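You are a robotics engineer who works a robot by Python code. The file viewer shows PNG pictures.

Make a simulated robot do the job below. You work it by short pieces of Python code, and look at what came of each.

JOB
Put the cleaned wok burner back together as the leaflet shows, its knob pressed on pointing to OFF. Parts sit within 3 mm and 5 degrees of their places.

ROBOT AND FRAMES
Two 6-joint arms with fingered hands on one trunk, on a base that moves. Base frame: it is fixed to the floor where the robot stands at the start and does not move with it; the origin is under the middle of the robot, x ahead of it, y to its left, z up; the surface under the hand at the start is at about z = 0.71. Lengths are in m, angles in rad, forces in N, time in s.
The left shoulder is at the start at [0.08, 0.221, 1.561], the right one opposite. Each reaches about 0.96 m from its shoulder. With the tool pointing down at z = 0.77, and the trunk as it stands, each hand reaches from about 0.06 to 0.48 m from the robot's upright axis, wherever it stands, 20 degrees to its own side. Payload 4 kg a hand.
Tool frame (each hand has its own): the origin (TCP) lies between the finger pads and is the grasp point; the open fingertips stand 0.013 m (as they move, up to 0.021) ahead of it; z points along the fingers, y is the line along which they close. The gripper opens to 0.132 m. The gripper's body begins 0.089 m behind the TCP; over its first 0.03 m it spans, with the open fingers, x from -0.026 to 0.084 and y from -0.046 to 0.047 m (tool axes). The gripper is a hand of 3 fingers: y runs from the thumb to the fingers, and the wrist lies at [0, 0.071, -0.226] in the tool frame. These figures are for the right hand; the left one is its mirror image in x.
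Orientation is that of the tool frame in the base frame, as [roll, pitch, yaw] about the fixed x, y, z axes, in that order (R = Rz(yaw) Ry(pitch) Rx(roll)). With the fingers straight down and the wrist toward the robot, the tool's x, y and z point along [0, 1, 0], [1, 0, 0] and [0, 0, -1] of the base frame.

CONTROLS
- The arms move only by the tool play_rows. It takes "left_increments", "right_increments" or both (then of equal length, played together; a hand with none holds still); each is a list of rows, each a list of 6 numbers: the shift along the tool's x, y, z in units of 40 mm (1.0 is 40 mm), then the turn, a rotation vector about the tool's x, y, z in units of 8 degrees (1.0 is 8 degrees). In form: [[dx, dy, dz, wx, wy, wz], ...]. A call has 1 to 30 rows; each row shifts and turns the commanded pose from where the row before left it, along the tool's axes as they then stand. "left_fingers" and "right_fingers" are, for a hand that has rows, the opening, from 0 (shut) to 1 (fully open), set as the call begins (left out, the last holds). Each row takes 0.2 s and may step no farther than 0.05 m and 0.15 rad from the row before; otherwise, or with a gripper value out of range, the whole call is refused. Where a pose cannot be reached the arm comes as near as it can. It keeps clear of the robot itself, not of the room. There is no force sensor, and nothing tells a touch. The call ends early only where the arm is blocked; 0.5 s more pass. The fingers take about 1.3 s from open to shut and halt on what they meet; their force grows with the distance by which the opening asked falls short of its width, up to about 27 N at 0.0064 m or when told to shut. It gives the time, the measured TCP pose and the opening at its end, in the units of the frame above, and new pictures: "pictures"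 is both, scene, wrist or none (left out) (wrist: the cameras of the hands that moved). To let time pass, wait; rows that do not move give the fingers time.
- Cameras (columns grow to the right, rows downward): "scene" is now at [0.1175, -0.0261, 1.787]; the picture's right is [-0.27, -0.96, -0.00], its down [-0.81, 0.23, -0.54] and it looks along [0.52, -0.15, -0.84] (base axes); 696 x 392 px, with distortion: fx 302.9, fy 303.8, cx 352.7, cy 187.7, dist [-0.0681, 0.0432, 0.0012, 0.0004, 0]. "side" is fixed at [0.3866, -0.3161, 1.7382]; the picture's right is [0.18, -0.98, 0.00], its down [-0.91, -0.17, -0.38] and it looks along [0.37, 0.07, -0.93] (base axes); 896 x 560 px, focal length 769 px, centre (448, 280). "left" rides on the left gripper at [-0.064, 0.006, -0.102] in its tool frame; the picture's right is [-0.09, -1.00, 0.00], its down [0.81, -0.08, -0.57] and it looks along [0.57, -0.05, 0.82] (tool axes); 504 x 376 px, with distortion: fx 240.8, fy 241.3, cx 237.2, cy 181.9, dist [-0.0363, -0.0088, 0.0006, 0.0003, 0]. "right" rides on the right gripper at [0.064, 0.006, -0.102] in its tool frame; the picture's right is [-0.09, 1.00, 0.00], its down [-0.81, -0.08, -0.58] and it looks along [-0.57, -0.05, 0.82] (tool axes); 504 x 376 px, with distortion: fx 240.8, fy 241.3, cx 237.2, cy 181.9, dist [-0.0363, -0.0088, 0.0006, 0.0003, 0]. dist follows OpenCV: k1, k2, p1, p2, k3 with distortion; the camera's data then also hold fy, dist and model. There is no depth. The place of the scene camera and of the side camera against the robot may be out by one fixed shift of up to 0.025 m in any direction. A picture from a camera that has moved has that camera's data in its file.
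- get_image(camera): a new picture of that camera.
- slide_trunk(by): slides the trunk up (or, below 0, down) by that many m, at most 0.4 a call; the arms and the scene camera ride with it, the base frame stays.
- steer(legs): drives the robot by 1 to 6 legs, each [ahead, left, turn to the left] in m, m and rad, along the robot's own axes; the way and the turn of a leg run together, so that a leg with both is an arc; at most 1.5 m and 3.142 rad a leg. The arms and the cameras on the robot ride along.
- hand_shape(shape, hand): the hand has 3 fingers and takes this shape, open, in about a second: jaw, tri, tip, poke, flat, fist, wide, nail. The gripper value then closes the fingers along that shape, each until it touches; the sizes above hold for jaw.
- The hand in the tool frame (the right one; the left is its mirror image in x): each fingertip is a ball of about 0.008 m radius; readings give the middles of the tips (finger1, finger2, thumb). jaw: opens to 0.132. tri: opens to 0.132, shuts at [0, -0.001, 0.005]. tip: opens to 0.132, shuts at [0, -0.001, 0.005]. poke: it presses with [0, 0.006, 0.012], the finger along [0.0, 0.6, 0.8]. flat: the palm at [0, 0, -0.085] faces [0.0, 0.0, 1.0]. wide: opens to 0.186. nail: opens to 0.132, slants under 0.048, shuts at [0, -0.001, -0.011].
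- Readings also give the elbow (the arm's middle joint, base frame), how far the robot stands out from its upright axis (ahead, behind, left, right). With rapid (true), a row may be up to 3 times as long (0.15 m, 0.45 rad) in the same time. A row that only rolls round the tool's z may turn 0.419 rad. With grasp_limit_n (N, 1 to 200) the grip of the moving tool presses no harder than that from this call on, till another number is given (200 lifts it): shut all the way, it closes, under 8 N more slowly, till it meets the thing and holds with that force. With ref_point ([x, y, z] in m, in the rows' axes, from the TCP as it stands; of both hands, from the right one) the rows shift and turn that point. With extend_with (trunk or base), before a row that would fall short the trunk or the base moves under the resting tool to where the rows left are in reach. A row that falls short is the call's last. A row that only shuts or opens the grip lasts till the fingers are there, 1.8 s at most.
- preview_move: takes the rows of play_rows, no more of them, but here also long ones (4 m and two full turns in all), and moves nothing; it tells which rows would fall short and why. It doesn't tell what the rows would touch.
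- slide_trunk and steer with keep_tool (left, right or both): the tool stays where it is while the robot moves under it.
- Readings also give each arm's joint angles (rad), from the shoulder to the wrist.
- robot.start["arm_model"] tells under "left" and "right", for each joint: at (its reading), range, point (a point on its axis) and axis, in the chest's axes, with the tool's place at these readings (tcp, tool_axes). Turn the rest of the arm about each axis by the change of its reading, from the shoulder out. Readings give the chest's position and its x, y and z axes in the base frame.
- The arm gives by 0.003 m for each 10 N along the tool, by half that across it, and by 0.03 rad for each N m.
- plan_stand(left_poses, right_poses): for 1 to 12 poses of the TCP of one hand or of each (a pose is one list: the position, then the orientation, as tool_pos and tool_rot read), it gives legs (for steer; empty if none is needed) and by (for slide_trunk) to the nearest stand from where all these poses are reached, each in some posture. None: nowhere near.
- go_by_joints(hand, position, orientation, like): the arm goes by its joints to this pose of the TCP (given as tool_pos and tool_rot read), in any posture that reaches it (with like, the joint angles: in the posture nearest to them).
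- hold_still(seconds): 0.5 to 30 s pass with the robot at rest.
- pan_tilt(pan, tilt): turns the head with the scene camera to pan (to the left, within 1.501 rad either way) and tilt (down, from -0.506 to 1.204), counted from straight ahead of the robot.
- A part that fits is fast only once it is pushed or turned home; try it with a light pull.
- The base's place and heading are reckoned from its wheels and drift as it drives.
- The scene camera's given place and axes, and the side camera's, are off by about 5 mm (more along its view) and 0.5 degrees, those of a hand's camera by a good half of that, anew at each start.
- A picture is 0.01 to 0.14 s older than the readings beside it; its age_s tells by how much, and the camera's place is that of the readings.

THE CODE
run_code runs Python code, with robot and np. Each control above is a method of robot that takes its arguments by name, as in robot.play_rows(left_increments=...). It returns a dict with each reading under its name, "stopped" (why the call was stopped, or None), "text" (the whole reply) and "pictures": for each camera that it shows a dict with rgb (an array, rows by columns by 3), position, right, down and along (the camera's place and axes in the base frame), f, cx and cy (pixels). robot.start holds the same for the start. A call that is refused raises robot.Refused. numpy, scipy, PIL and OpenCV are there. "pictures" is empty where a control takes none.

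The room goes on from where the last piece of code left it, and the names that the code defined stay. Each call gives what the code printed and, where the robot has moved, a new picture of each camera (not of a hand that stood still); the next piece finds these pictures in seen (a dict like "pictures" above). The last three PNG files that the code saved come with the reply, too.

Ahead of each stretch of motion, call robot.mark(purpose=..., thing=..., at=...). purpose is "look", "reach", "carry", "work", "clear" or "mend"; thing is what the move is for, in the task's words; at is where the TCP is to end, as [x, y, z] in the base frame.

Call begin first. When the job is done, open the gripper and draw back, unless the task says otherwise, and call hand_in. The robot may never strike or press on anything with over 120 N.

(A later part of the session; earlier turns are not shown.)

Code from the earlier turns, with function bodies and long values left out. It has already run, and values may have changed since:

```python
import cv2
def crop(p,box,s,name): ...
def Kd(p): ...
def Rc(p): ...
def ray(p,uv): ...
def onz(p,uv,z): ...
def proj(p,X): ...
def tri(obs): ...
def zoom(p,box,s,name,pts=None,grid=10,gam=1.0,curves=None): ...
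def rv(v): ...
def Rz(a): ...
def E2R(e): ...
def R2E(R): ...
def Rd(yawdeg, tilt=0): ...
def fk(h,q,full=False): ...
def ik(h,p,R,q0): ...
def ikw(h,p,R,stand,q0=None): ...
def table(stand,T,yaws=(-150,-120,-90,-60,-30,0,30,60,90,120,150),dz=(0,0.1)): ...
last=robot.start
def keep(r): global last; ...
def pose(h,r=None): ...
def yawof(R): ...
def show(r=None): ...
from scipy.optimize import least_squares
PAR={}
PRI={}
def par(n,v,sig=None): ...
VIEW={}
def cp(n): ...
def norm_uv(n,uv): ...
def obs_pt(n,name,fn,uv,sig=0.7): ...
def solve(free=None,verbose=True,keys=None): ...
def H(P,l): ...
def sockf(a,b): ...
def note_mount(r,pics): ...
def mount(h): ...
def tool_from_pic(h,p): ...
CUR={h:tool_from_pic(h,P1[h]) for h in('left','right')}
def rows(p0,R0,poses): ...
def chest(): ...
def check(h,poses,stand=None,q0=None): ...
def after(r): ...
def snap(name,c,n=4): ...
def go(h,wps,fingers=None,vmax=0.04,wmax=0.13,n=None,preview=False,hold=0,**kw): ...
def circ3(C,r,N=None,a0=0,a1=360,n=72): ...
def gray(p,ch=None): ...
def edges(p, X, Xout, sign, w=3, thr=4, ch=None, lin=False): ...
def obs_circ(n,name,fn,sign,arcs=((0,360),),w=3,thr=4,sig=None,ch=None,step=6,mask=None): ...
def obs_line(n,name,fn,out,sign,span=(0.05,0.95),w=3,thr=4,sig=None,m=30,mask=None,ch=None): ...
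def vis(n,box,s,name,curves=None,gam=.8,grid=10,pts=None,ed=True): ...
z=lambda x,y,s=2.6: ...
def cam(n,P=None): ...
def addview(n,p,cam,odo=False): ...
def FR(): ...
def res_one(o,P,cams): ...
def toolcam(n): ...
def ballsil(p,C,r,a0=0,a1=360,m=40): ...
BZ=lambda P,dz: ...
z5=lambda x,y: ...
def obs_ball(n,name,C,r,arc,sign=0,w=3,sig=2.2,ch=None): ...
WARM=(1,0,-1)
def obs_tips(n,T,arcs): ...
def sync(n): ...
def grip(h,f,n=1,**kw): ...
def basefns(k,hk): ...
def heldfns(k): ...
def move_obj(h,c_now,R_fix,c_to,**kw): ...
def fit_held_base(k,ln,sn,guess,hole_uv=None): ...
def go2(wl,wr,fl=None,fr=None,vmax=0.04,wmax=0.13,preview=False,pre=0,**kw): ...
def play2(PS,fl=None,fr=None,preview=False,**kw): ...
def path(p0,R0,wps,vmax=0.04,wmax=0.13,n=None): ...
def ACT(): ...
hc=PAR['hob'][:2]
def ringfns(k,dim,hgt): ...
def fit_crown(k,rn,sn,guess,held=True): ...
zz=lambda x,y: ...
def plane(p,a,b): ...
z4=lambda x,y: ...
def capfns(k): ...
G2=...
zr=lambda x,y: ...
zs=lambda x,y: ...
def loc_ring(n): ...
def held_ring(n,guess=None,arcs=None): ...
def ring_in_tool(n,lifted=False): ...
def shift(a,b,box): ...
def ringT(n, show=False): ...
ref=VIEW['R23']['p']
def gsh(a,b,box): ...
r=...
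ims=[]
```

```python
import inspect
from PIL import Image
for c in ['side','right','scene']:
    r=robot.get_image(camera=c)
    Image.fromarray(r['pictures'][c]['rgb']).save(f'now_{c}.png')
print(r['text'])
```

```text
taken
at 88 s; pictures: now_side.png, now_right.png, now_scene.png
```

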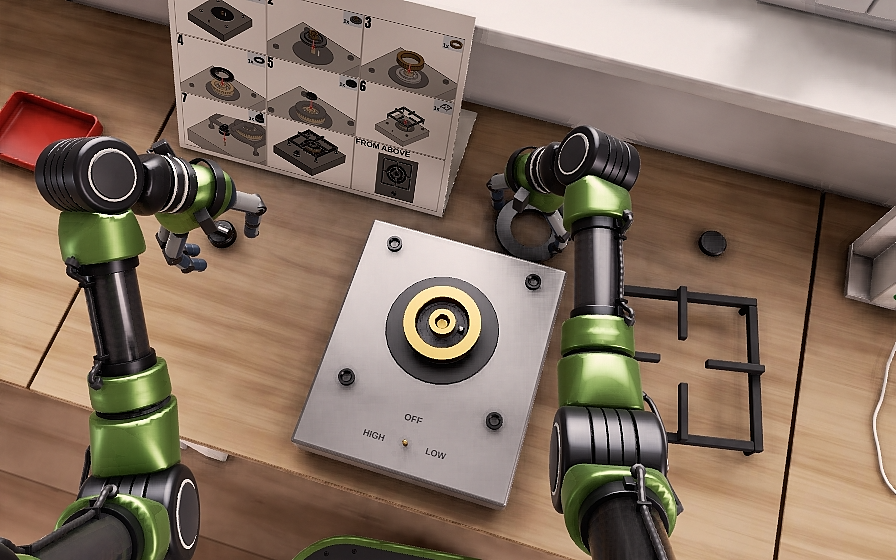

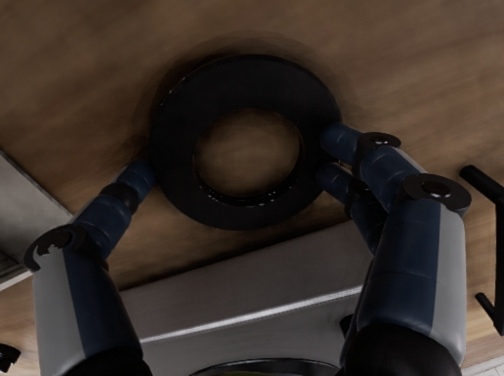

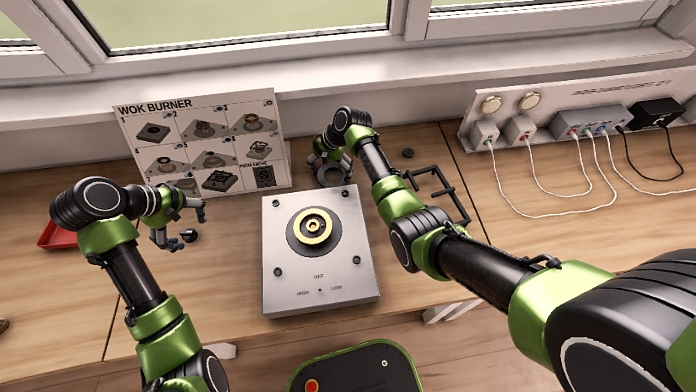

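```python
p,R=CUR['right'];print(p,yawof(R))
robot.mark(purpose='mend',thing='ring cap',at=[float(p[0]),float(p[1]),0.752])
go('right',[(np.array([p[0],p[1],0.752]),Rd(-116))],fingers=0.92,vmax=0.012)
r=after(robot.hand_shape(shape='nail',hand='right'));print(r['text'])
snap('R34','right');snap('sd16','side')
zoom(VIEW['R34']['p'],(0,0,504,376),2.5,'a.png',gam=.55,grid=20)
zoom(VIEW['sd16']['p'],(440,130,680,310),5,'b.png',gam=.7,grid=20)
```

```text
[ 0.9135 -0.3342  0.7308] -115.8227679509602
right t 89.3 at [ 0.9129 -0.3341  0.7521] yaw -115.93 z [ 0.0041  0.0028 -1.    ] err mm [-0.6  0.1  0.1] w 0.1209
time: 90.2
left_tool_pos: [0.7509, 0.0412, 0.8627]
left_tool_rot: [3.14, -0.002, -2.446]
left_grip_width: 0.0558
left_shape: jaw
left_fingertips: [[-0.0121, 0.0352, 0.005], [0.0121, 0.0356, 0.004], [-0.0003, -0.0372, 0.004]]
left_joint angles: [0.279, 0.188, 0.0, 2.005, 0.649, -1.81, 2.269]
left_elbow: [0.4141, 0.0112, 0.9193]
right_tool_pos: [0.9123, -0.3341, 0.7513]
right_tool_rot: [-3.137, -0.002, -0.452]
right_grip_width: 0.1307
right_shape: nail
right_fingertips: [[0.012, 0.0742, 0.0048], [-0.0116, 0.0743, 0.005], [0.0, -0.0748, 0.0042]]
right_joint angles: [-0.106, 0.538, 0.0, 1.141, 0.6, -1.306, 2.08]
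right_elbow: [0.5351, -0.4363, 0.9793]
trunk travel left (down, up): [-0.534, 0.306]
robot x, y, heading: [0.2347, -0.2358, 0.004]
stands out: [0.761, 0.29, 0.39, 0.299]
chest position: [0.2358, -0.2401, 1.2814]
chest axes: [[1.0, 0.0033, -0.0029], [-0.0033, 1.0, -0.0004], [0.0029, 0.0004, 1.0]]
head pan, tilt: [-0.278, 0.998]
at 90 s; pictures: scene, right, side, a.png, b.png
```

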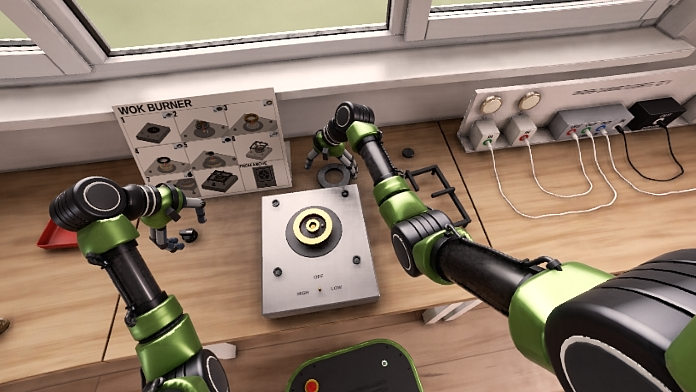

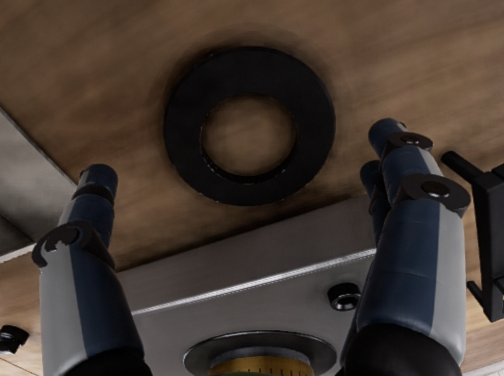

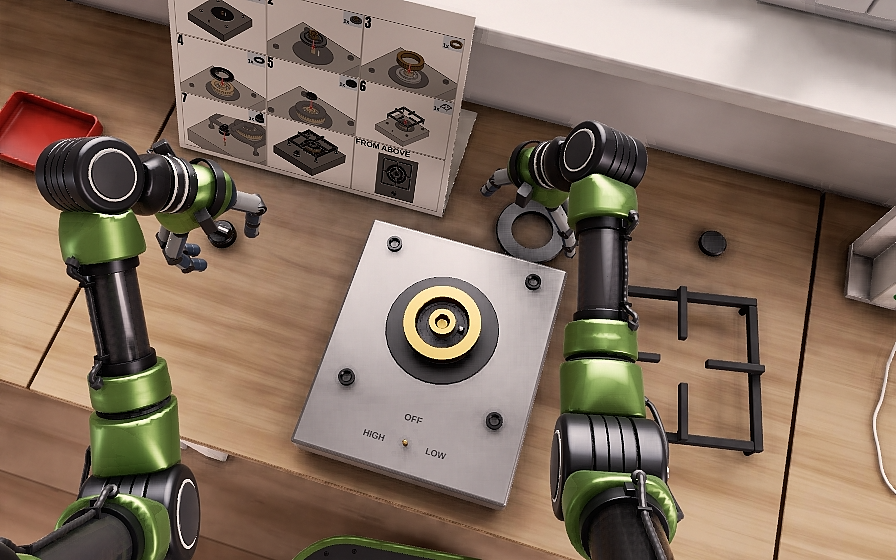

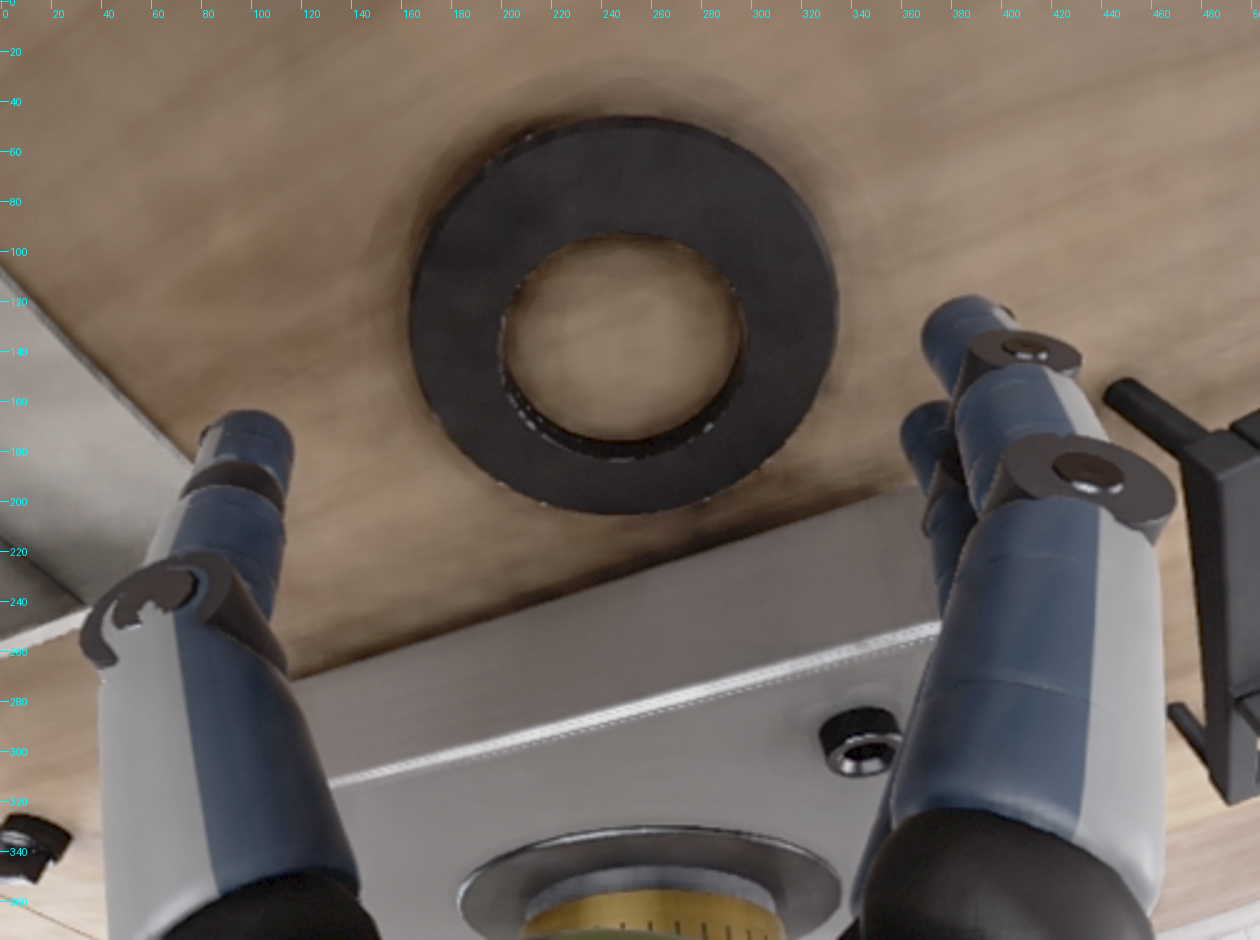

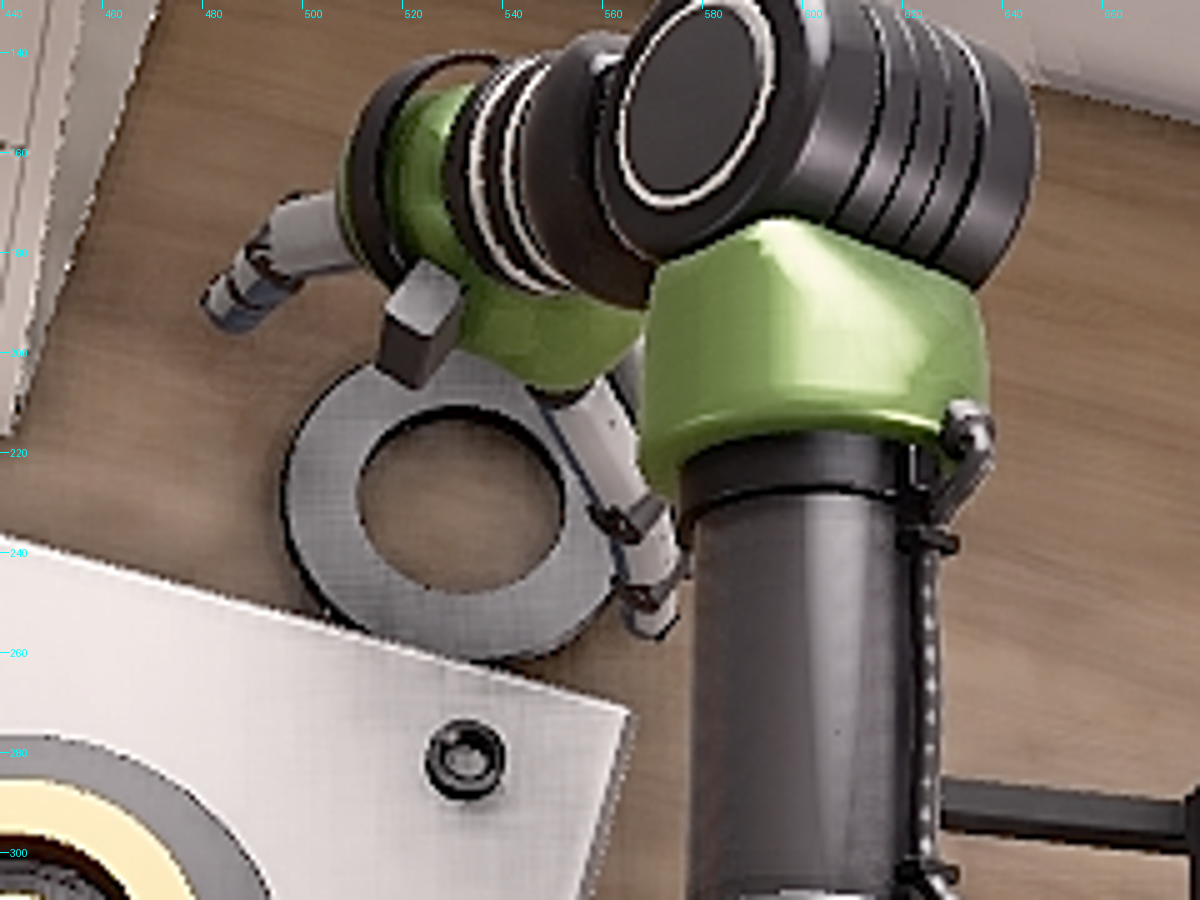

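```python
print(PAR['ring2'],[k for k in G2])
for k in G2: print(k,G2[k](PAR))
p=cp('R34')
for uv in [(248.5,92.5),(248.5,183),(200,137),(297,132),(163,130),(334,122),(250,46),(248,205)]:
    print(uv,onz(p,uv,0.720))
print(CUR['right'][0])
```

```text
[ 0.9142 -0.3348  0.7193] ['o', 'i', 'ib']
o (array([ 0.9142, -0.3348,  0.7178]), np.float64(0.05220236344693389))
i (array([ 0.9142, -0.3348,  0.7193]), np.float64(0.030235976141460667))
ib (array([ 0.9142, -0.3348,  0.71  ]), np.float64(0.030235976141460667))
(248.5, 92.5) [ 0.9361 -0.3551  0.72  ]
(248.5, 183) [ 0.8838 -0.325   0.72  ]
(200, 137) [ 0.9287 -0.3169  0.72  ]
(297, 132) [ 0.901  -0.3684  0.72  ]
(163, 130) [ 0.944  -0.3007  0.72  ]
(334, 122) [ 0.8956 -0.3897  0.72  ]
(250, 46) [ 0.9553 -0.367   0.72  ]
(248, 205) [ 0.8668 -0.3148  0.72  ]
[ 0.9131 -0.334   0.7521]
at 90 s; pictures: none, as the robot has not moved
```

```python
n='R34'
PAR['ring2'][:2]=[0.9125,-0.3415]
if 'ring2' in PRI: print(PRI['ring2'])
def fit_flat(n,arcs_o=((0,360),),arcs_i=((-100,60),),show=True):
    p=cp(n);c=PAR['ring2'].copy()
    for it in range(3):
        Eo=np.concatenate([edges(p,circ3(c-[0,0,.0015],0.0522,None,a,b,30),circ3(c-[0,0,.0015],0.0532,None,a,b,30),1,5-it,1.5,WARM) for a,b in arcs_o])
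        Ei=np.concatenate([edges(p,circ3(c,0.0302,None,a,b,30),circ3(c,0.0312,None,a,b,30),-1,5-it,1.5,WARM) for a,b in arcs_i])
        def f(x):
            o=[]
            for E,z,r in((Eo,c[2]-.0015,0.0522),(Ei,c[2],0.0302)):
                if len(E): o.append((np.linalg.norm(np.array([onz(p,e,z)[:2] for e in E])-x,axis=1)-r)/0.0003)
            return np.concatenate(o)
        s=least_squares(f,c[:2],loss='soft_l1',x_scale=1e-3);c[:2]=s.x
    PAR['ring2'][:]=c;print(c,len(Eo),len(Ei),np.std(s.fun)*.3)
    if show: zoom(p,(120,20,400,240),4.5,'a.png',gam=.55,grid=20,pts=np.r_[Eo,Ei],curves=[proj(p,circ3(*G2[k](PAR))) for k in G2])
    return c
c=fit_flat('R34',arcs_o=((-130,-75),(-30,20),(100,200)),arcs_i=((-100,40),))
R=Rd(-116);yv=R[:,1]
tg=c-0.0385*yv;tg[2]=0.745;print(tg)
Rh=Rd(-120)
go('right',[(tg,R),(tg*[1,1,0]+[0,0,0.715],R),(tg*[1,1,0]+[-0.02,0,0.82],R),(np.r_[hc,0.83]-0.04*Rh[:,1],Rh),(np.r_[hc,0.80]-0.04*Rh[:,1],Rh)],preview=True);
```

```text
[ 0.9097 -0.3405  0.7193] 87 27 0.4065696929496427
[ 0.9266 -0.3059  0.745 ]
12 rows ([0.73, 0.81, 0.8, 0.69, 0.59, 0.54, 0.52, 0.52, 0.48, 0.4, 0.39, 0.4], array([-0.4508,  0.1825,  0.    ,  1.8075,  0.376 , -1.3966,  2.5978]))
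every row is in reach
right fingertips at the last pose, as now bent (base frame): [[0.714, -0.277, 0.794], [0.693, -0.265, 0.794], [0.778, -0.142, 0.795]]
at 90 s; pictures: scene, side, a.png
```

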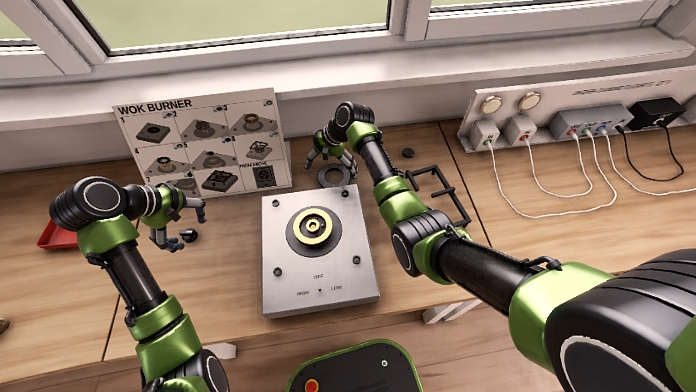

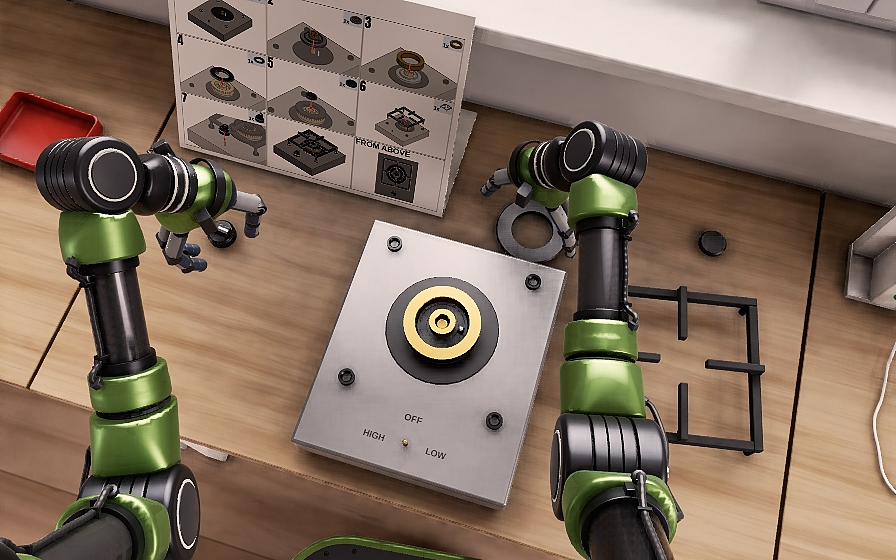

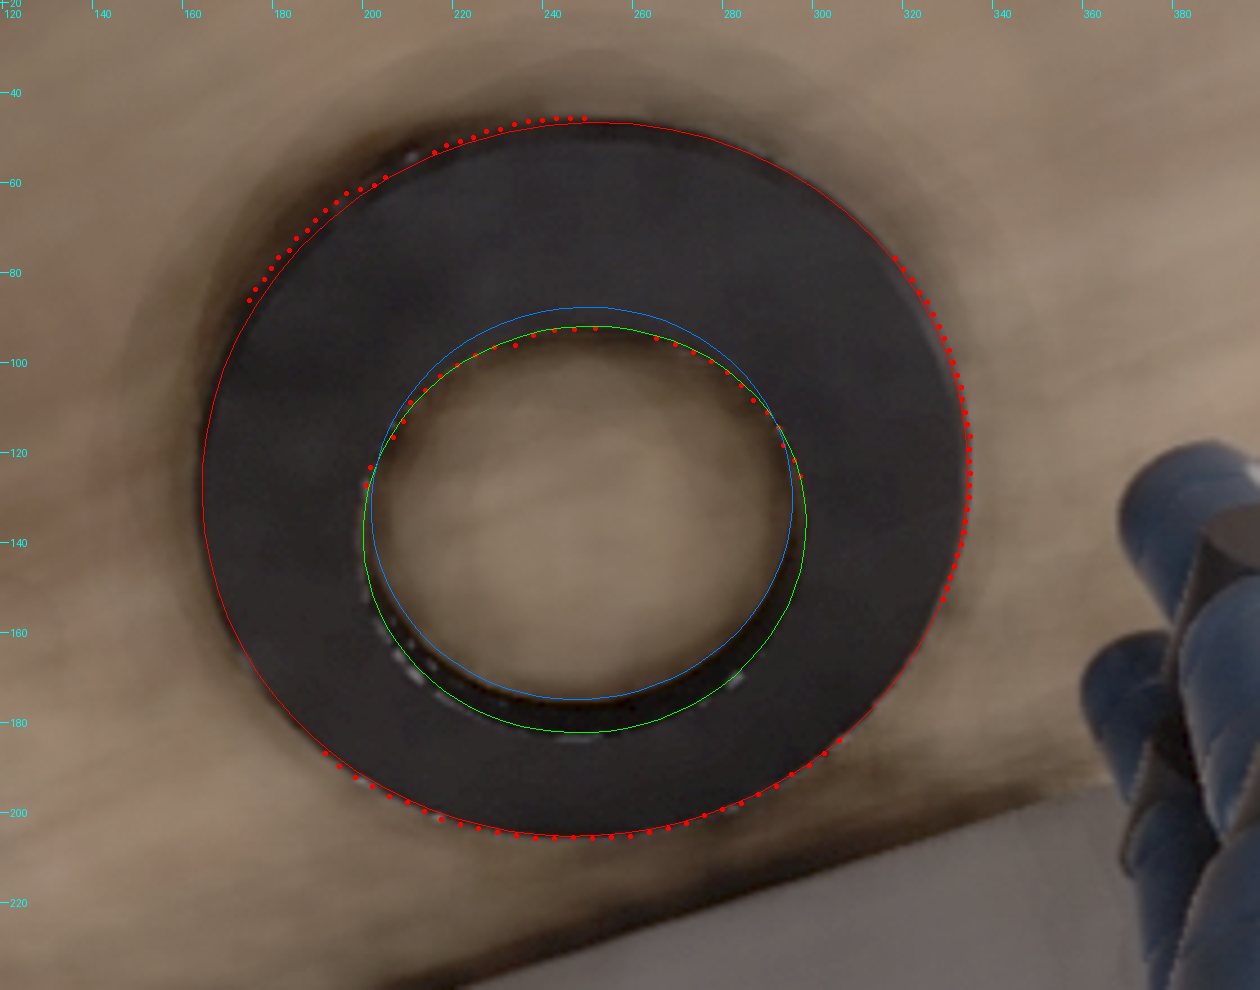

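```python
R=Rd(-116);yv=R[:,1];tg=c-0.039*yv;tg[2]=0.738
robot.mark(purpose='reach',thing='ring cap',at=[float(tg[0]),float(tg[1]),0.714])
r=go('right',[(tg,R)],fingers=0.29,n=6);print(r['right_fingertips'])
snap('R35','right');snap('sd17','side')
zoom(VIEW['R35']['p'],(100,30,440,300),3.8,'a.png',gam=.55,grid=20)
zoom(VIEW['sd17']['p'],(440,130,680,310),5,'b.png',gam=.7,grid=20)
```

```text
right t 92.0 at [ 0.9282 -0.3052  0.7366] yaw -115.79 z [ 0.0027  0.0018 -1.    ] err mm [ 1.4  0.3 -1.4] w 0.04
[[0.0117, 0.0286, -0.0117], [-0.012, 0.0273, -0.011], [-0.0009, -0.0278, -0.0117]]
at 92 s; pictures: scene, right, side, a.png, b.png
```

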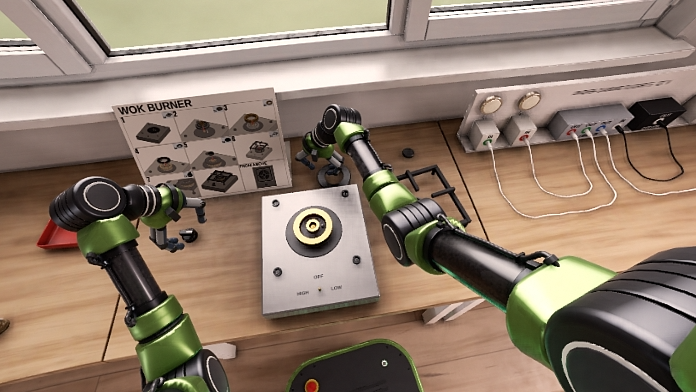

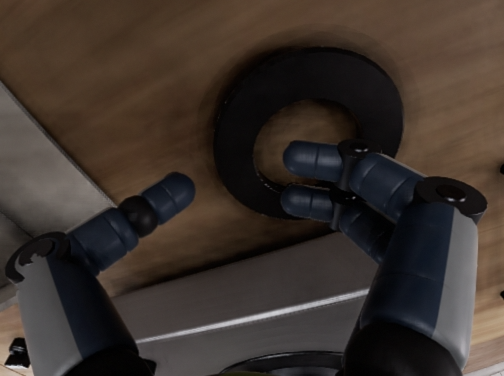

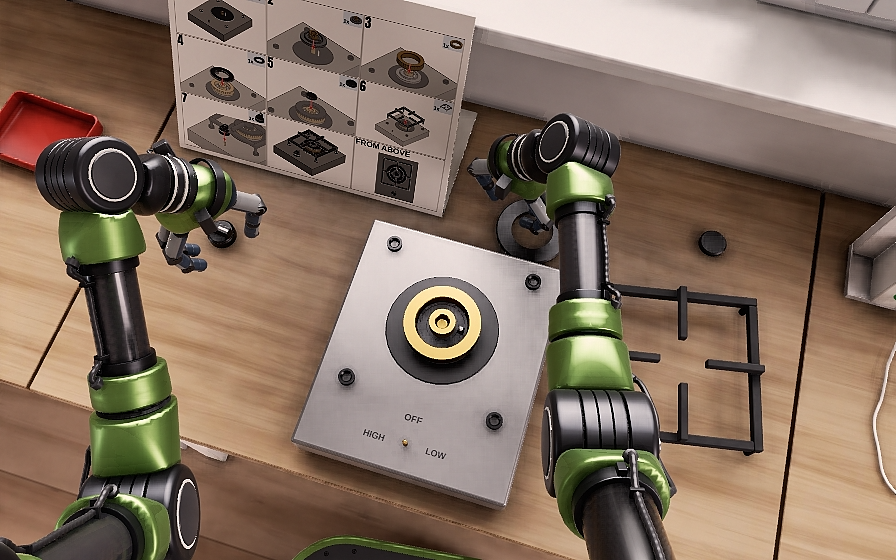

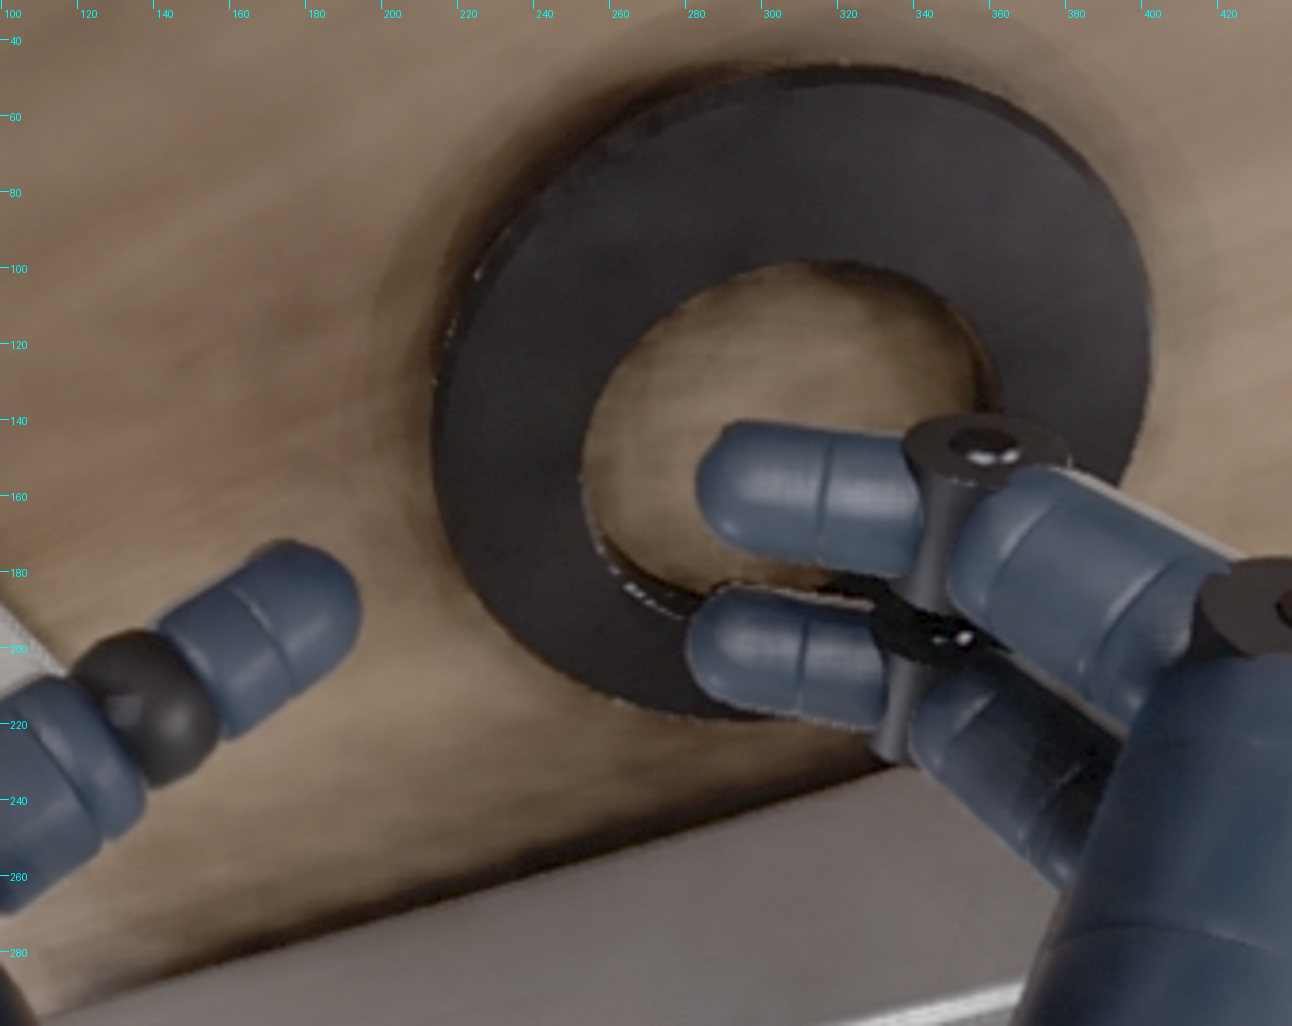

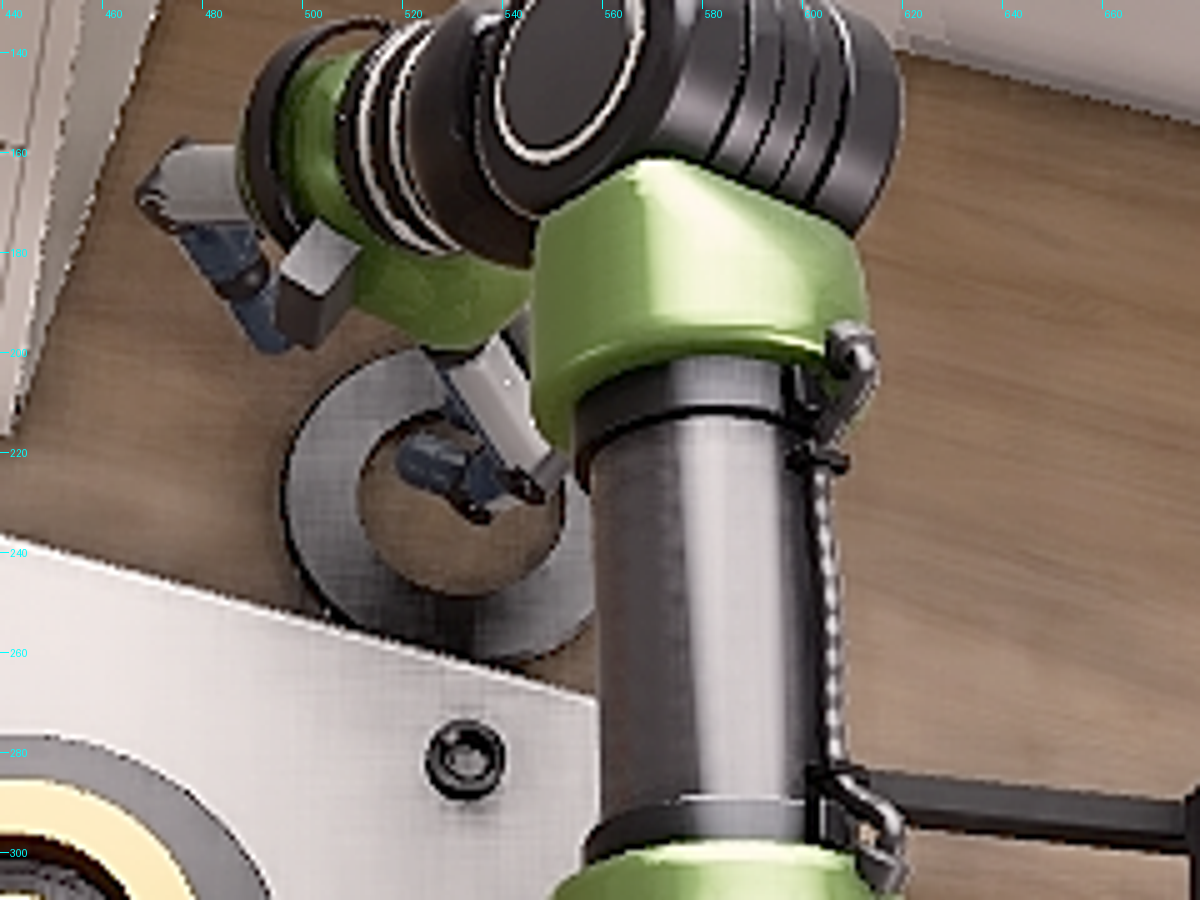

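```python
snap('R35b','right',12)
tc=toolcam('R35b')
def onx(tc,uv,x):
    v=ray(tc,np.array([uv],float))[0];t=(x-tc['position'][0])/v[0];return tc['position']+t*v
tips=np.array(last['right_fingertips']);print(proj(tc,tips))
for nm,uv,xs in [('dip1',(358.5,147),(0.02,0.022)),('pip1',(450,193),(0.022,0.024)),('thumb ip',(138,216),(0,)),('thumb nail',(167,174),(0.003,0.005,0.007)),('f1 nail',(292,141),(0.015,0.017,0.019)),('f2 nail',(288,184),(-0.009,-0.007,-0.005))]:
    print(nm,[np.round(onx(tc,uv,x)*1000,1) for x in xs])
zoom(VIEW['R35b']['p'],(130,120,370,240),5.6,'a.png',gam=.5,grid=10)
zoom(VIEW['R34']['p'],(60,150,130,210),12,'b.png',gam=.5,grid=10)
zoom(VIEW['R34']['p'],(350,105,440,185),12,'c.png',gam=.5,grid=10)
print({k:(v if not isinstance(v,dict) else list(v)) for k,v in robot.start.items() if k not in('text','pictures','arm_model')}.keys())
```

```text
[[300.7443 158.3353]
 [295.1452 199.7908]
 [179.6539 191.5584]]
dip1 [array([ 20. ,  48.2, -20.8]), array([ 22. ,  46.3, -24.4])]
pip1 [array([ 22. ,  59.3, -53.4]), array([ 24. ,  56.9, -55.6])]
thumb ip [array([  0. , -42.5, -28. ])]
thumb nail [array([  3. , -35.4,  -1.3]), array([  5. , -34.1,  -4.5]), array([  7. , -32.8,  -7.7])]
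f1 nail [array([15. , 26.7, -1. ]), array([17. , 25.9, -5. ]), array([19. , 25.1, -9. ])]
f2 nail [array([-9. , 25.4, -1.6]), array([-7. , 24.8, -4.3]), array([-5. , 24.3, -7. ])]
dict_keys(['stopped', 'time', 'left_tool_pos', 'left_tool_rot', 'left_grip_width', 'left_shape', 'left_fingertips', 'left_joint angles', 'left_elbow', 'right_tool_pos', 'right_tool_rot', 'right_grip_width', 'right_shape', 'right_fingertips', 'right_joint angles', 'right_elbow', 'trunk travel left (down, up)', 'robot x, y, heading', 'stands out', 'chest position', 'chest axes', 'head pan, tilt'])
at 92 s; pictures: a.png, b.png, c.png
```

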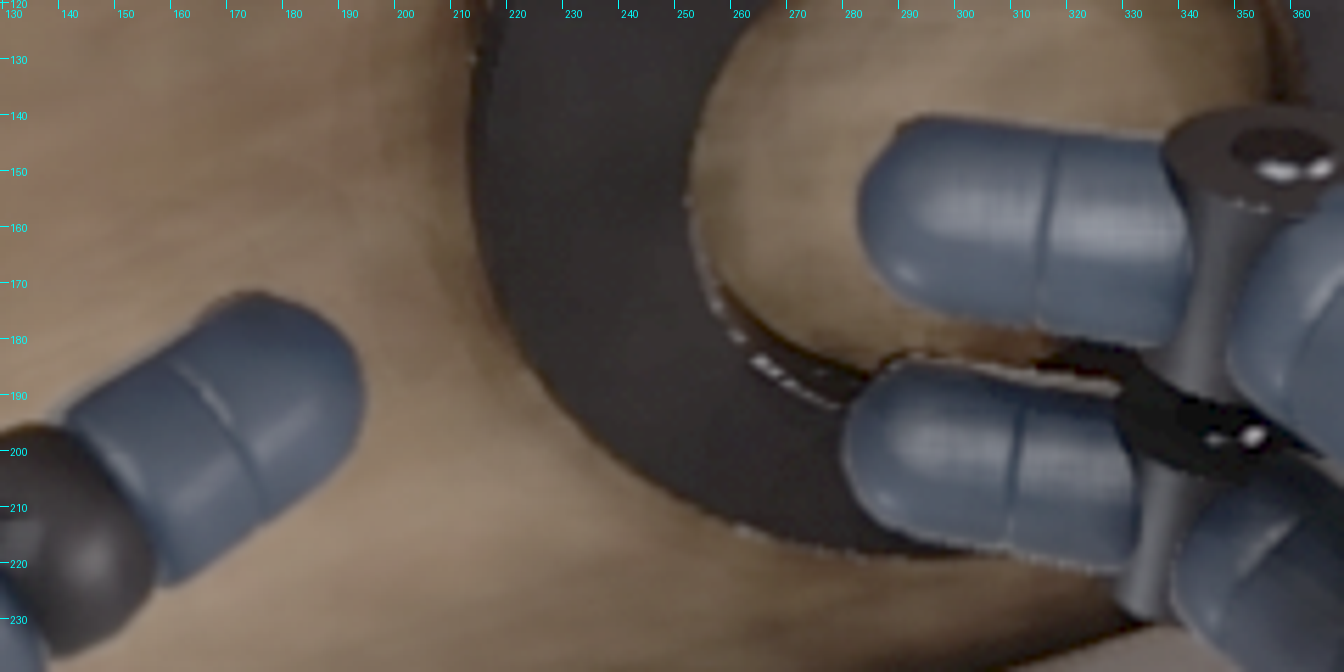

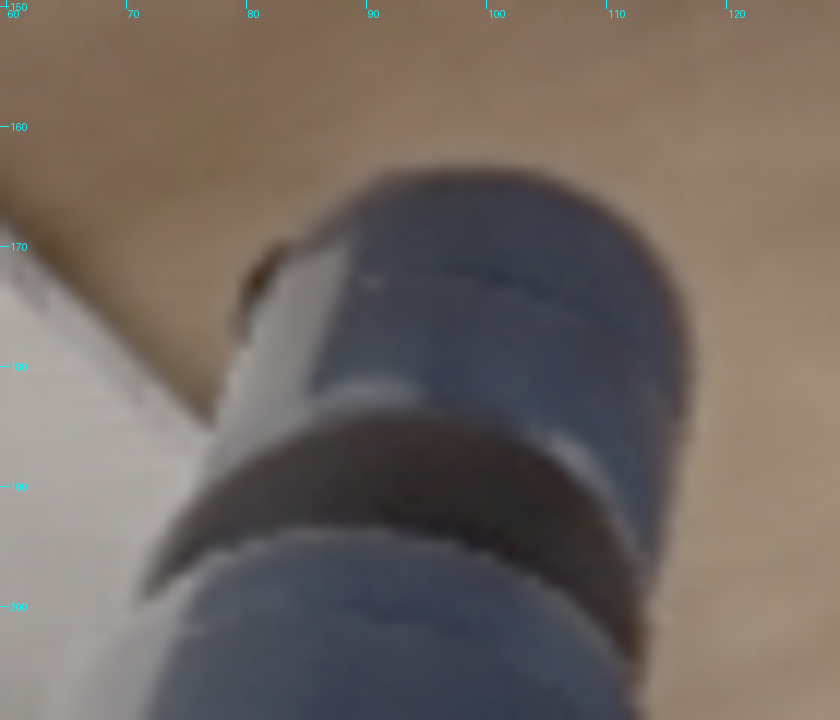

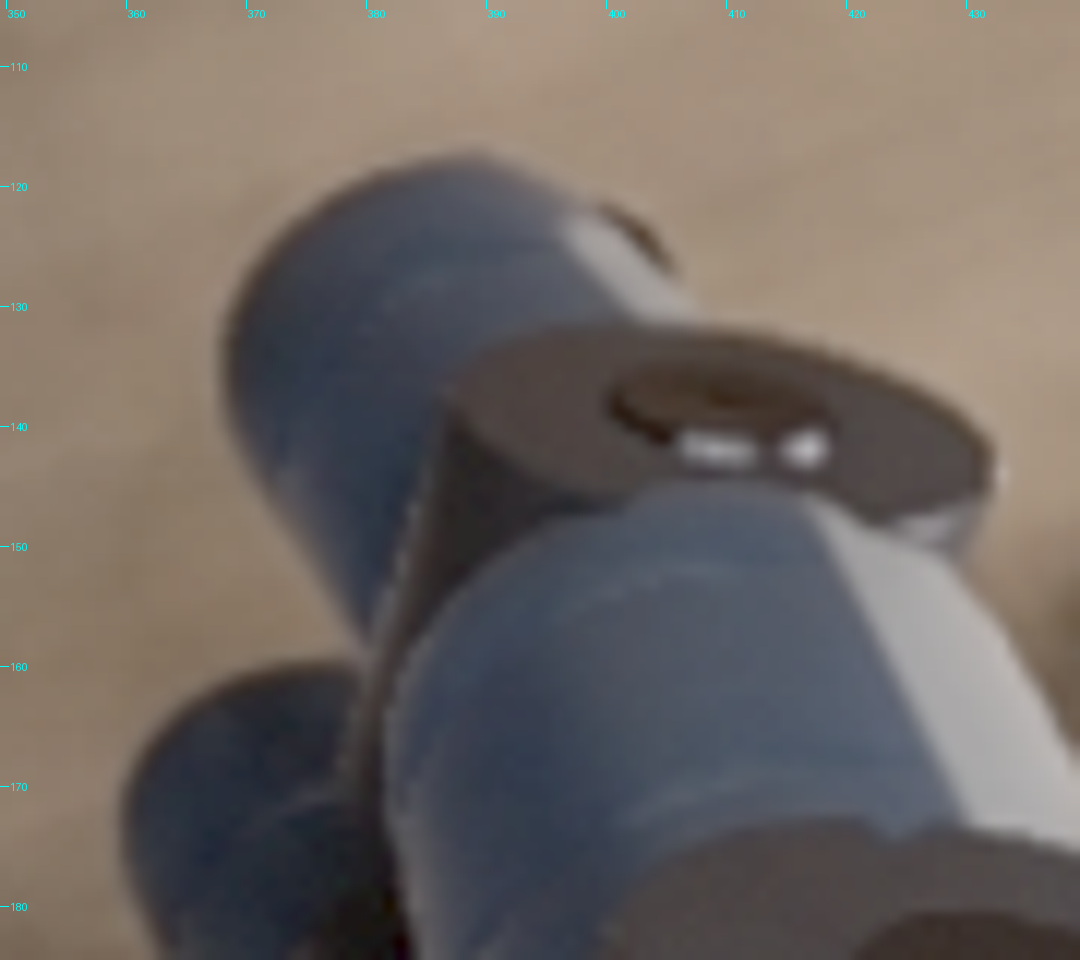

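```python
c=fit_flat('R35b',arcs_o=((-75,-30),(-30,20),(60,140)),arcs_i=((-70,60),),show=False)
p,R0=CUR['right'];print('ring in tool',R0.T@(c-p))
R=Rd(-116);yv=R[:,1];tg=c-0.039*yv;tg[2]=0.7105
r=go('right',[(tg,R)],vmax=0.009);print(r['right_fingertips'])
snap('R36','right')
vis('R36',(100,30,460,300),3.6,'a.png',gam=.55,grid=20,curves=[circ3(*G2[k](PAR)) for k in G2]);
```

```text
[ 0.9099 -0.3394  0.7193] 73 22 0.45218415944945156
ring in tool [-0.0016  0.0388  0.0172]
right t 93.4 at [ 0.9262 -0.305   0.7121] yaw -116.23 z [-0.0012 -0.0057 -1.    ] err mm [-0.7 -0.7  1.6] w 0.0383
[[0.0127, 0.027, -0.0111], [-0.0117, 0.0273, -0.0114], [-0.0009, -0.0278, -0.0117]]
at 93 s; pictures: scene, right, side, a.png
```

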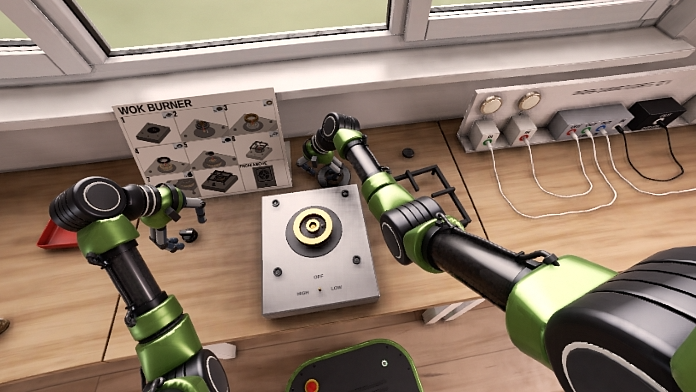

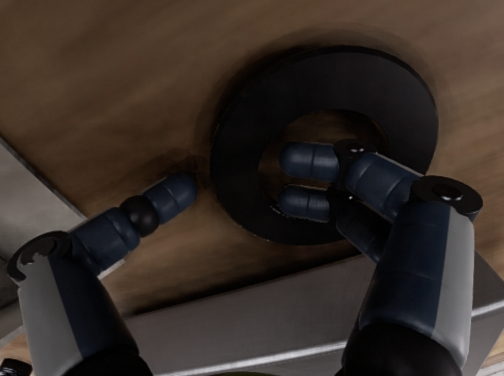

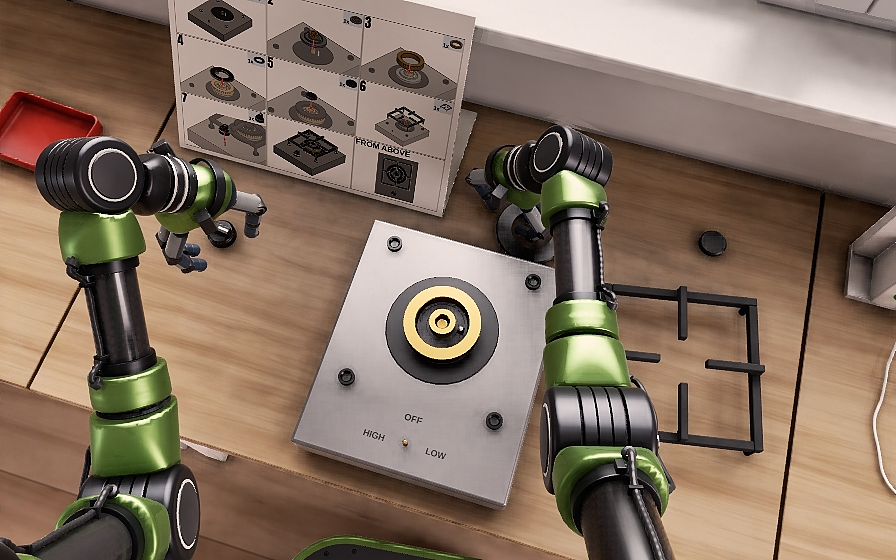

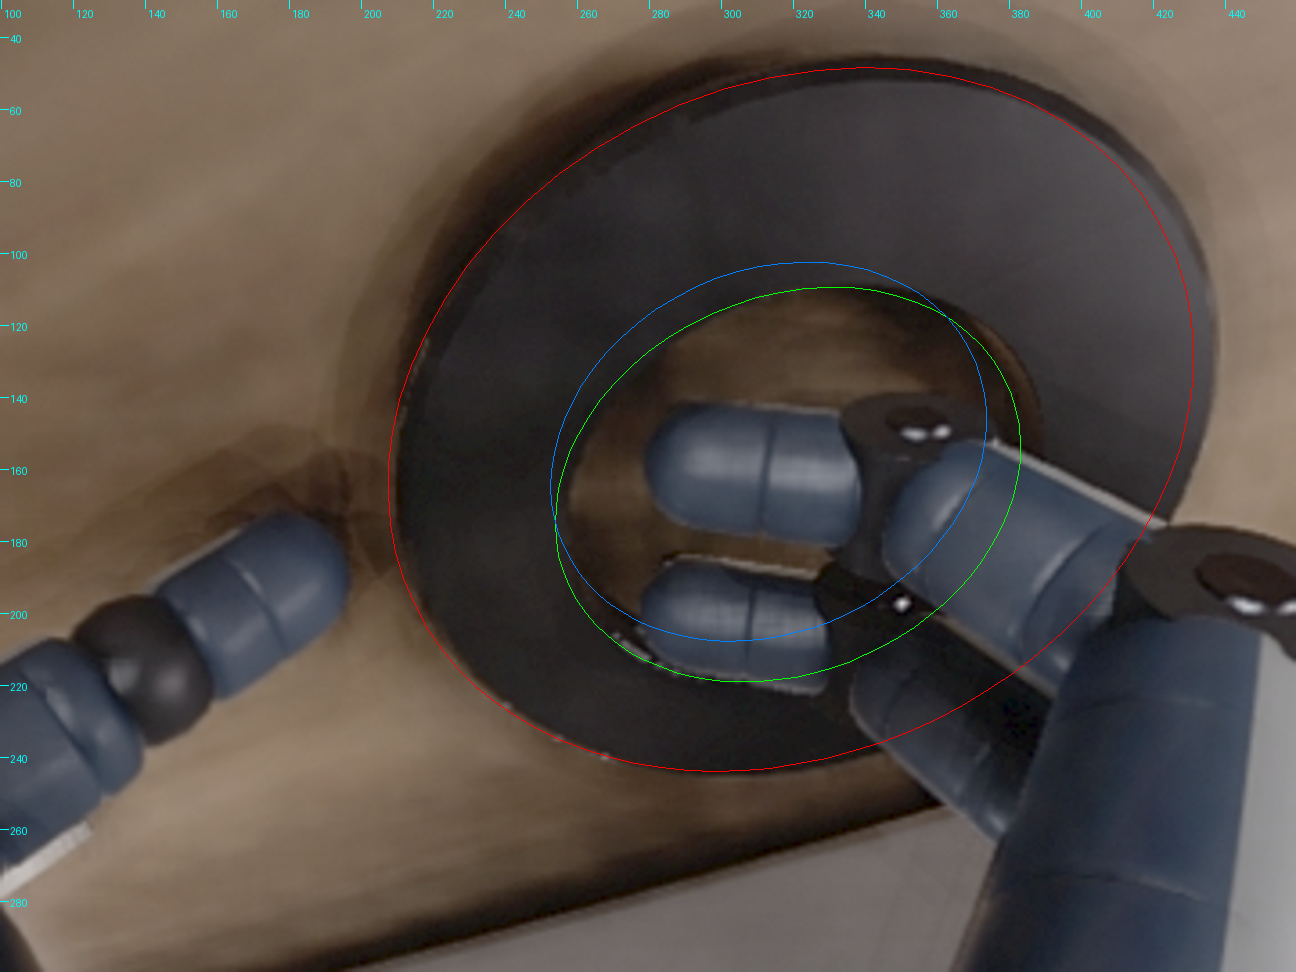

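```python
r=after(robot.play_rows(right_increments=[[0,0.001/0.04,0.003/0.04,0,0,0]],pictures='wrist'));print(r['right_tool_pos'],r['right_tool_rot'],r['right_fingertips'],r['right_grip_width'])
snap('R37','right')
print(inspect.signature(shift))
def pshift(a,b,box):
    import cv2
    A=VIEW[a]['p']['rgb'].astype(np.float32).mean(2);B=VIEW[b]['p']['rgb'].astype(np.float32).mean(2)
    x0,y0,x1,y1=box;m=8
    T=A[y0:y1,x0:x1];S=B[y0-m:y1+m,x0-m:x1+m];M=cv2.matchTemplate(S,T,cv2.TM_CCOEFF_NORMED);j,i=np.unravel_index(M.argmax(),M.shape)
    f=lambda l,c,r:0.5*(l-r)/(l-2*c+r)
    try: return np.round([i-m+f(M[j,i-1],M[j,i],M[j,i+1]),j-m+f(M[j-1,i],M[j,i],M[j+1,i]),M.max()],2)
    except Exception: return (i-m,j-m)
for nm,box in [('f1',(285,146,335,176)),('f2',(285,190,325,214)),('dip1',(340,140,372,156)),('th',(150,185,190,210)),('thip',(120,195,160,235))]: print(nm,pshift('R36','R37',box))
vis('R37',(100,30,460,300),3.6,'a.png',gam=.55,grid=20,curves=[circ3(*G2[k](PAR)) for k in G2]);
```

```text
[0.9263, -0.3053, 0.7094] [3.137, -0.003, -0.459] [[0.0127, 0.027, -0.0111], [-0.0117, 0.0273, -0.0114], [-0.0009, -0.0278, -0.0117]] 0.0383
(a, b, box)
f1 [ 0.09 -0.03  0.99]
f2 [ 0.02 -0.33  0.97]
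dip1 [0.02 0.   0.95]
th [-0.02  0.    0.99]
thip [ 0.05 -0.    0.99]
at 94 s; pictures: scene, side, a.png
```

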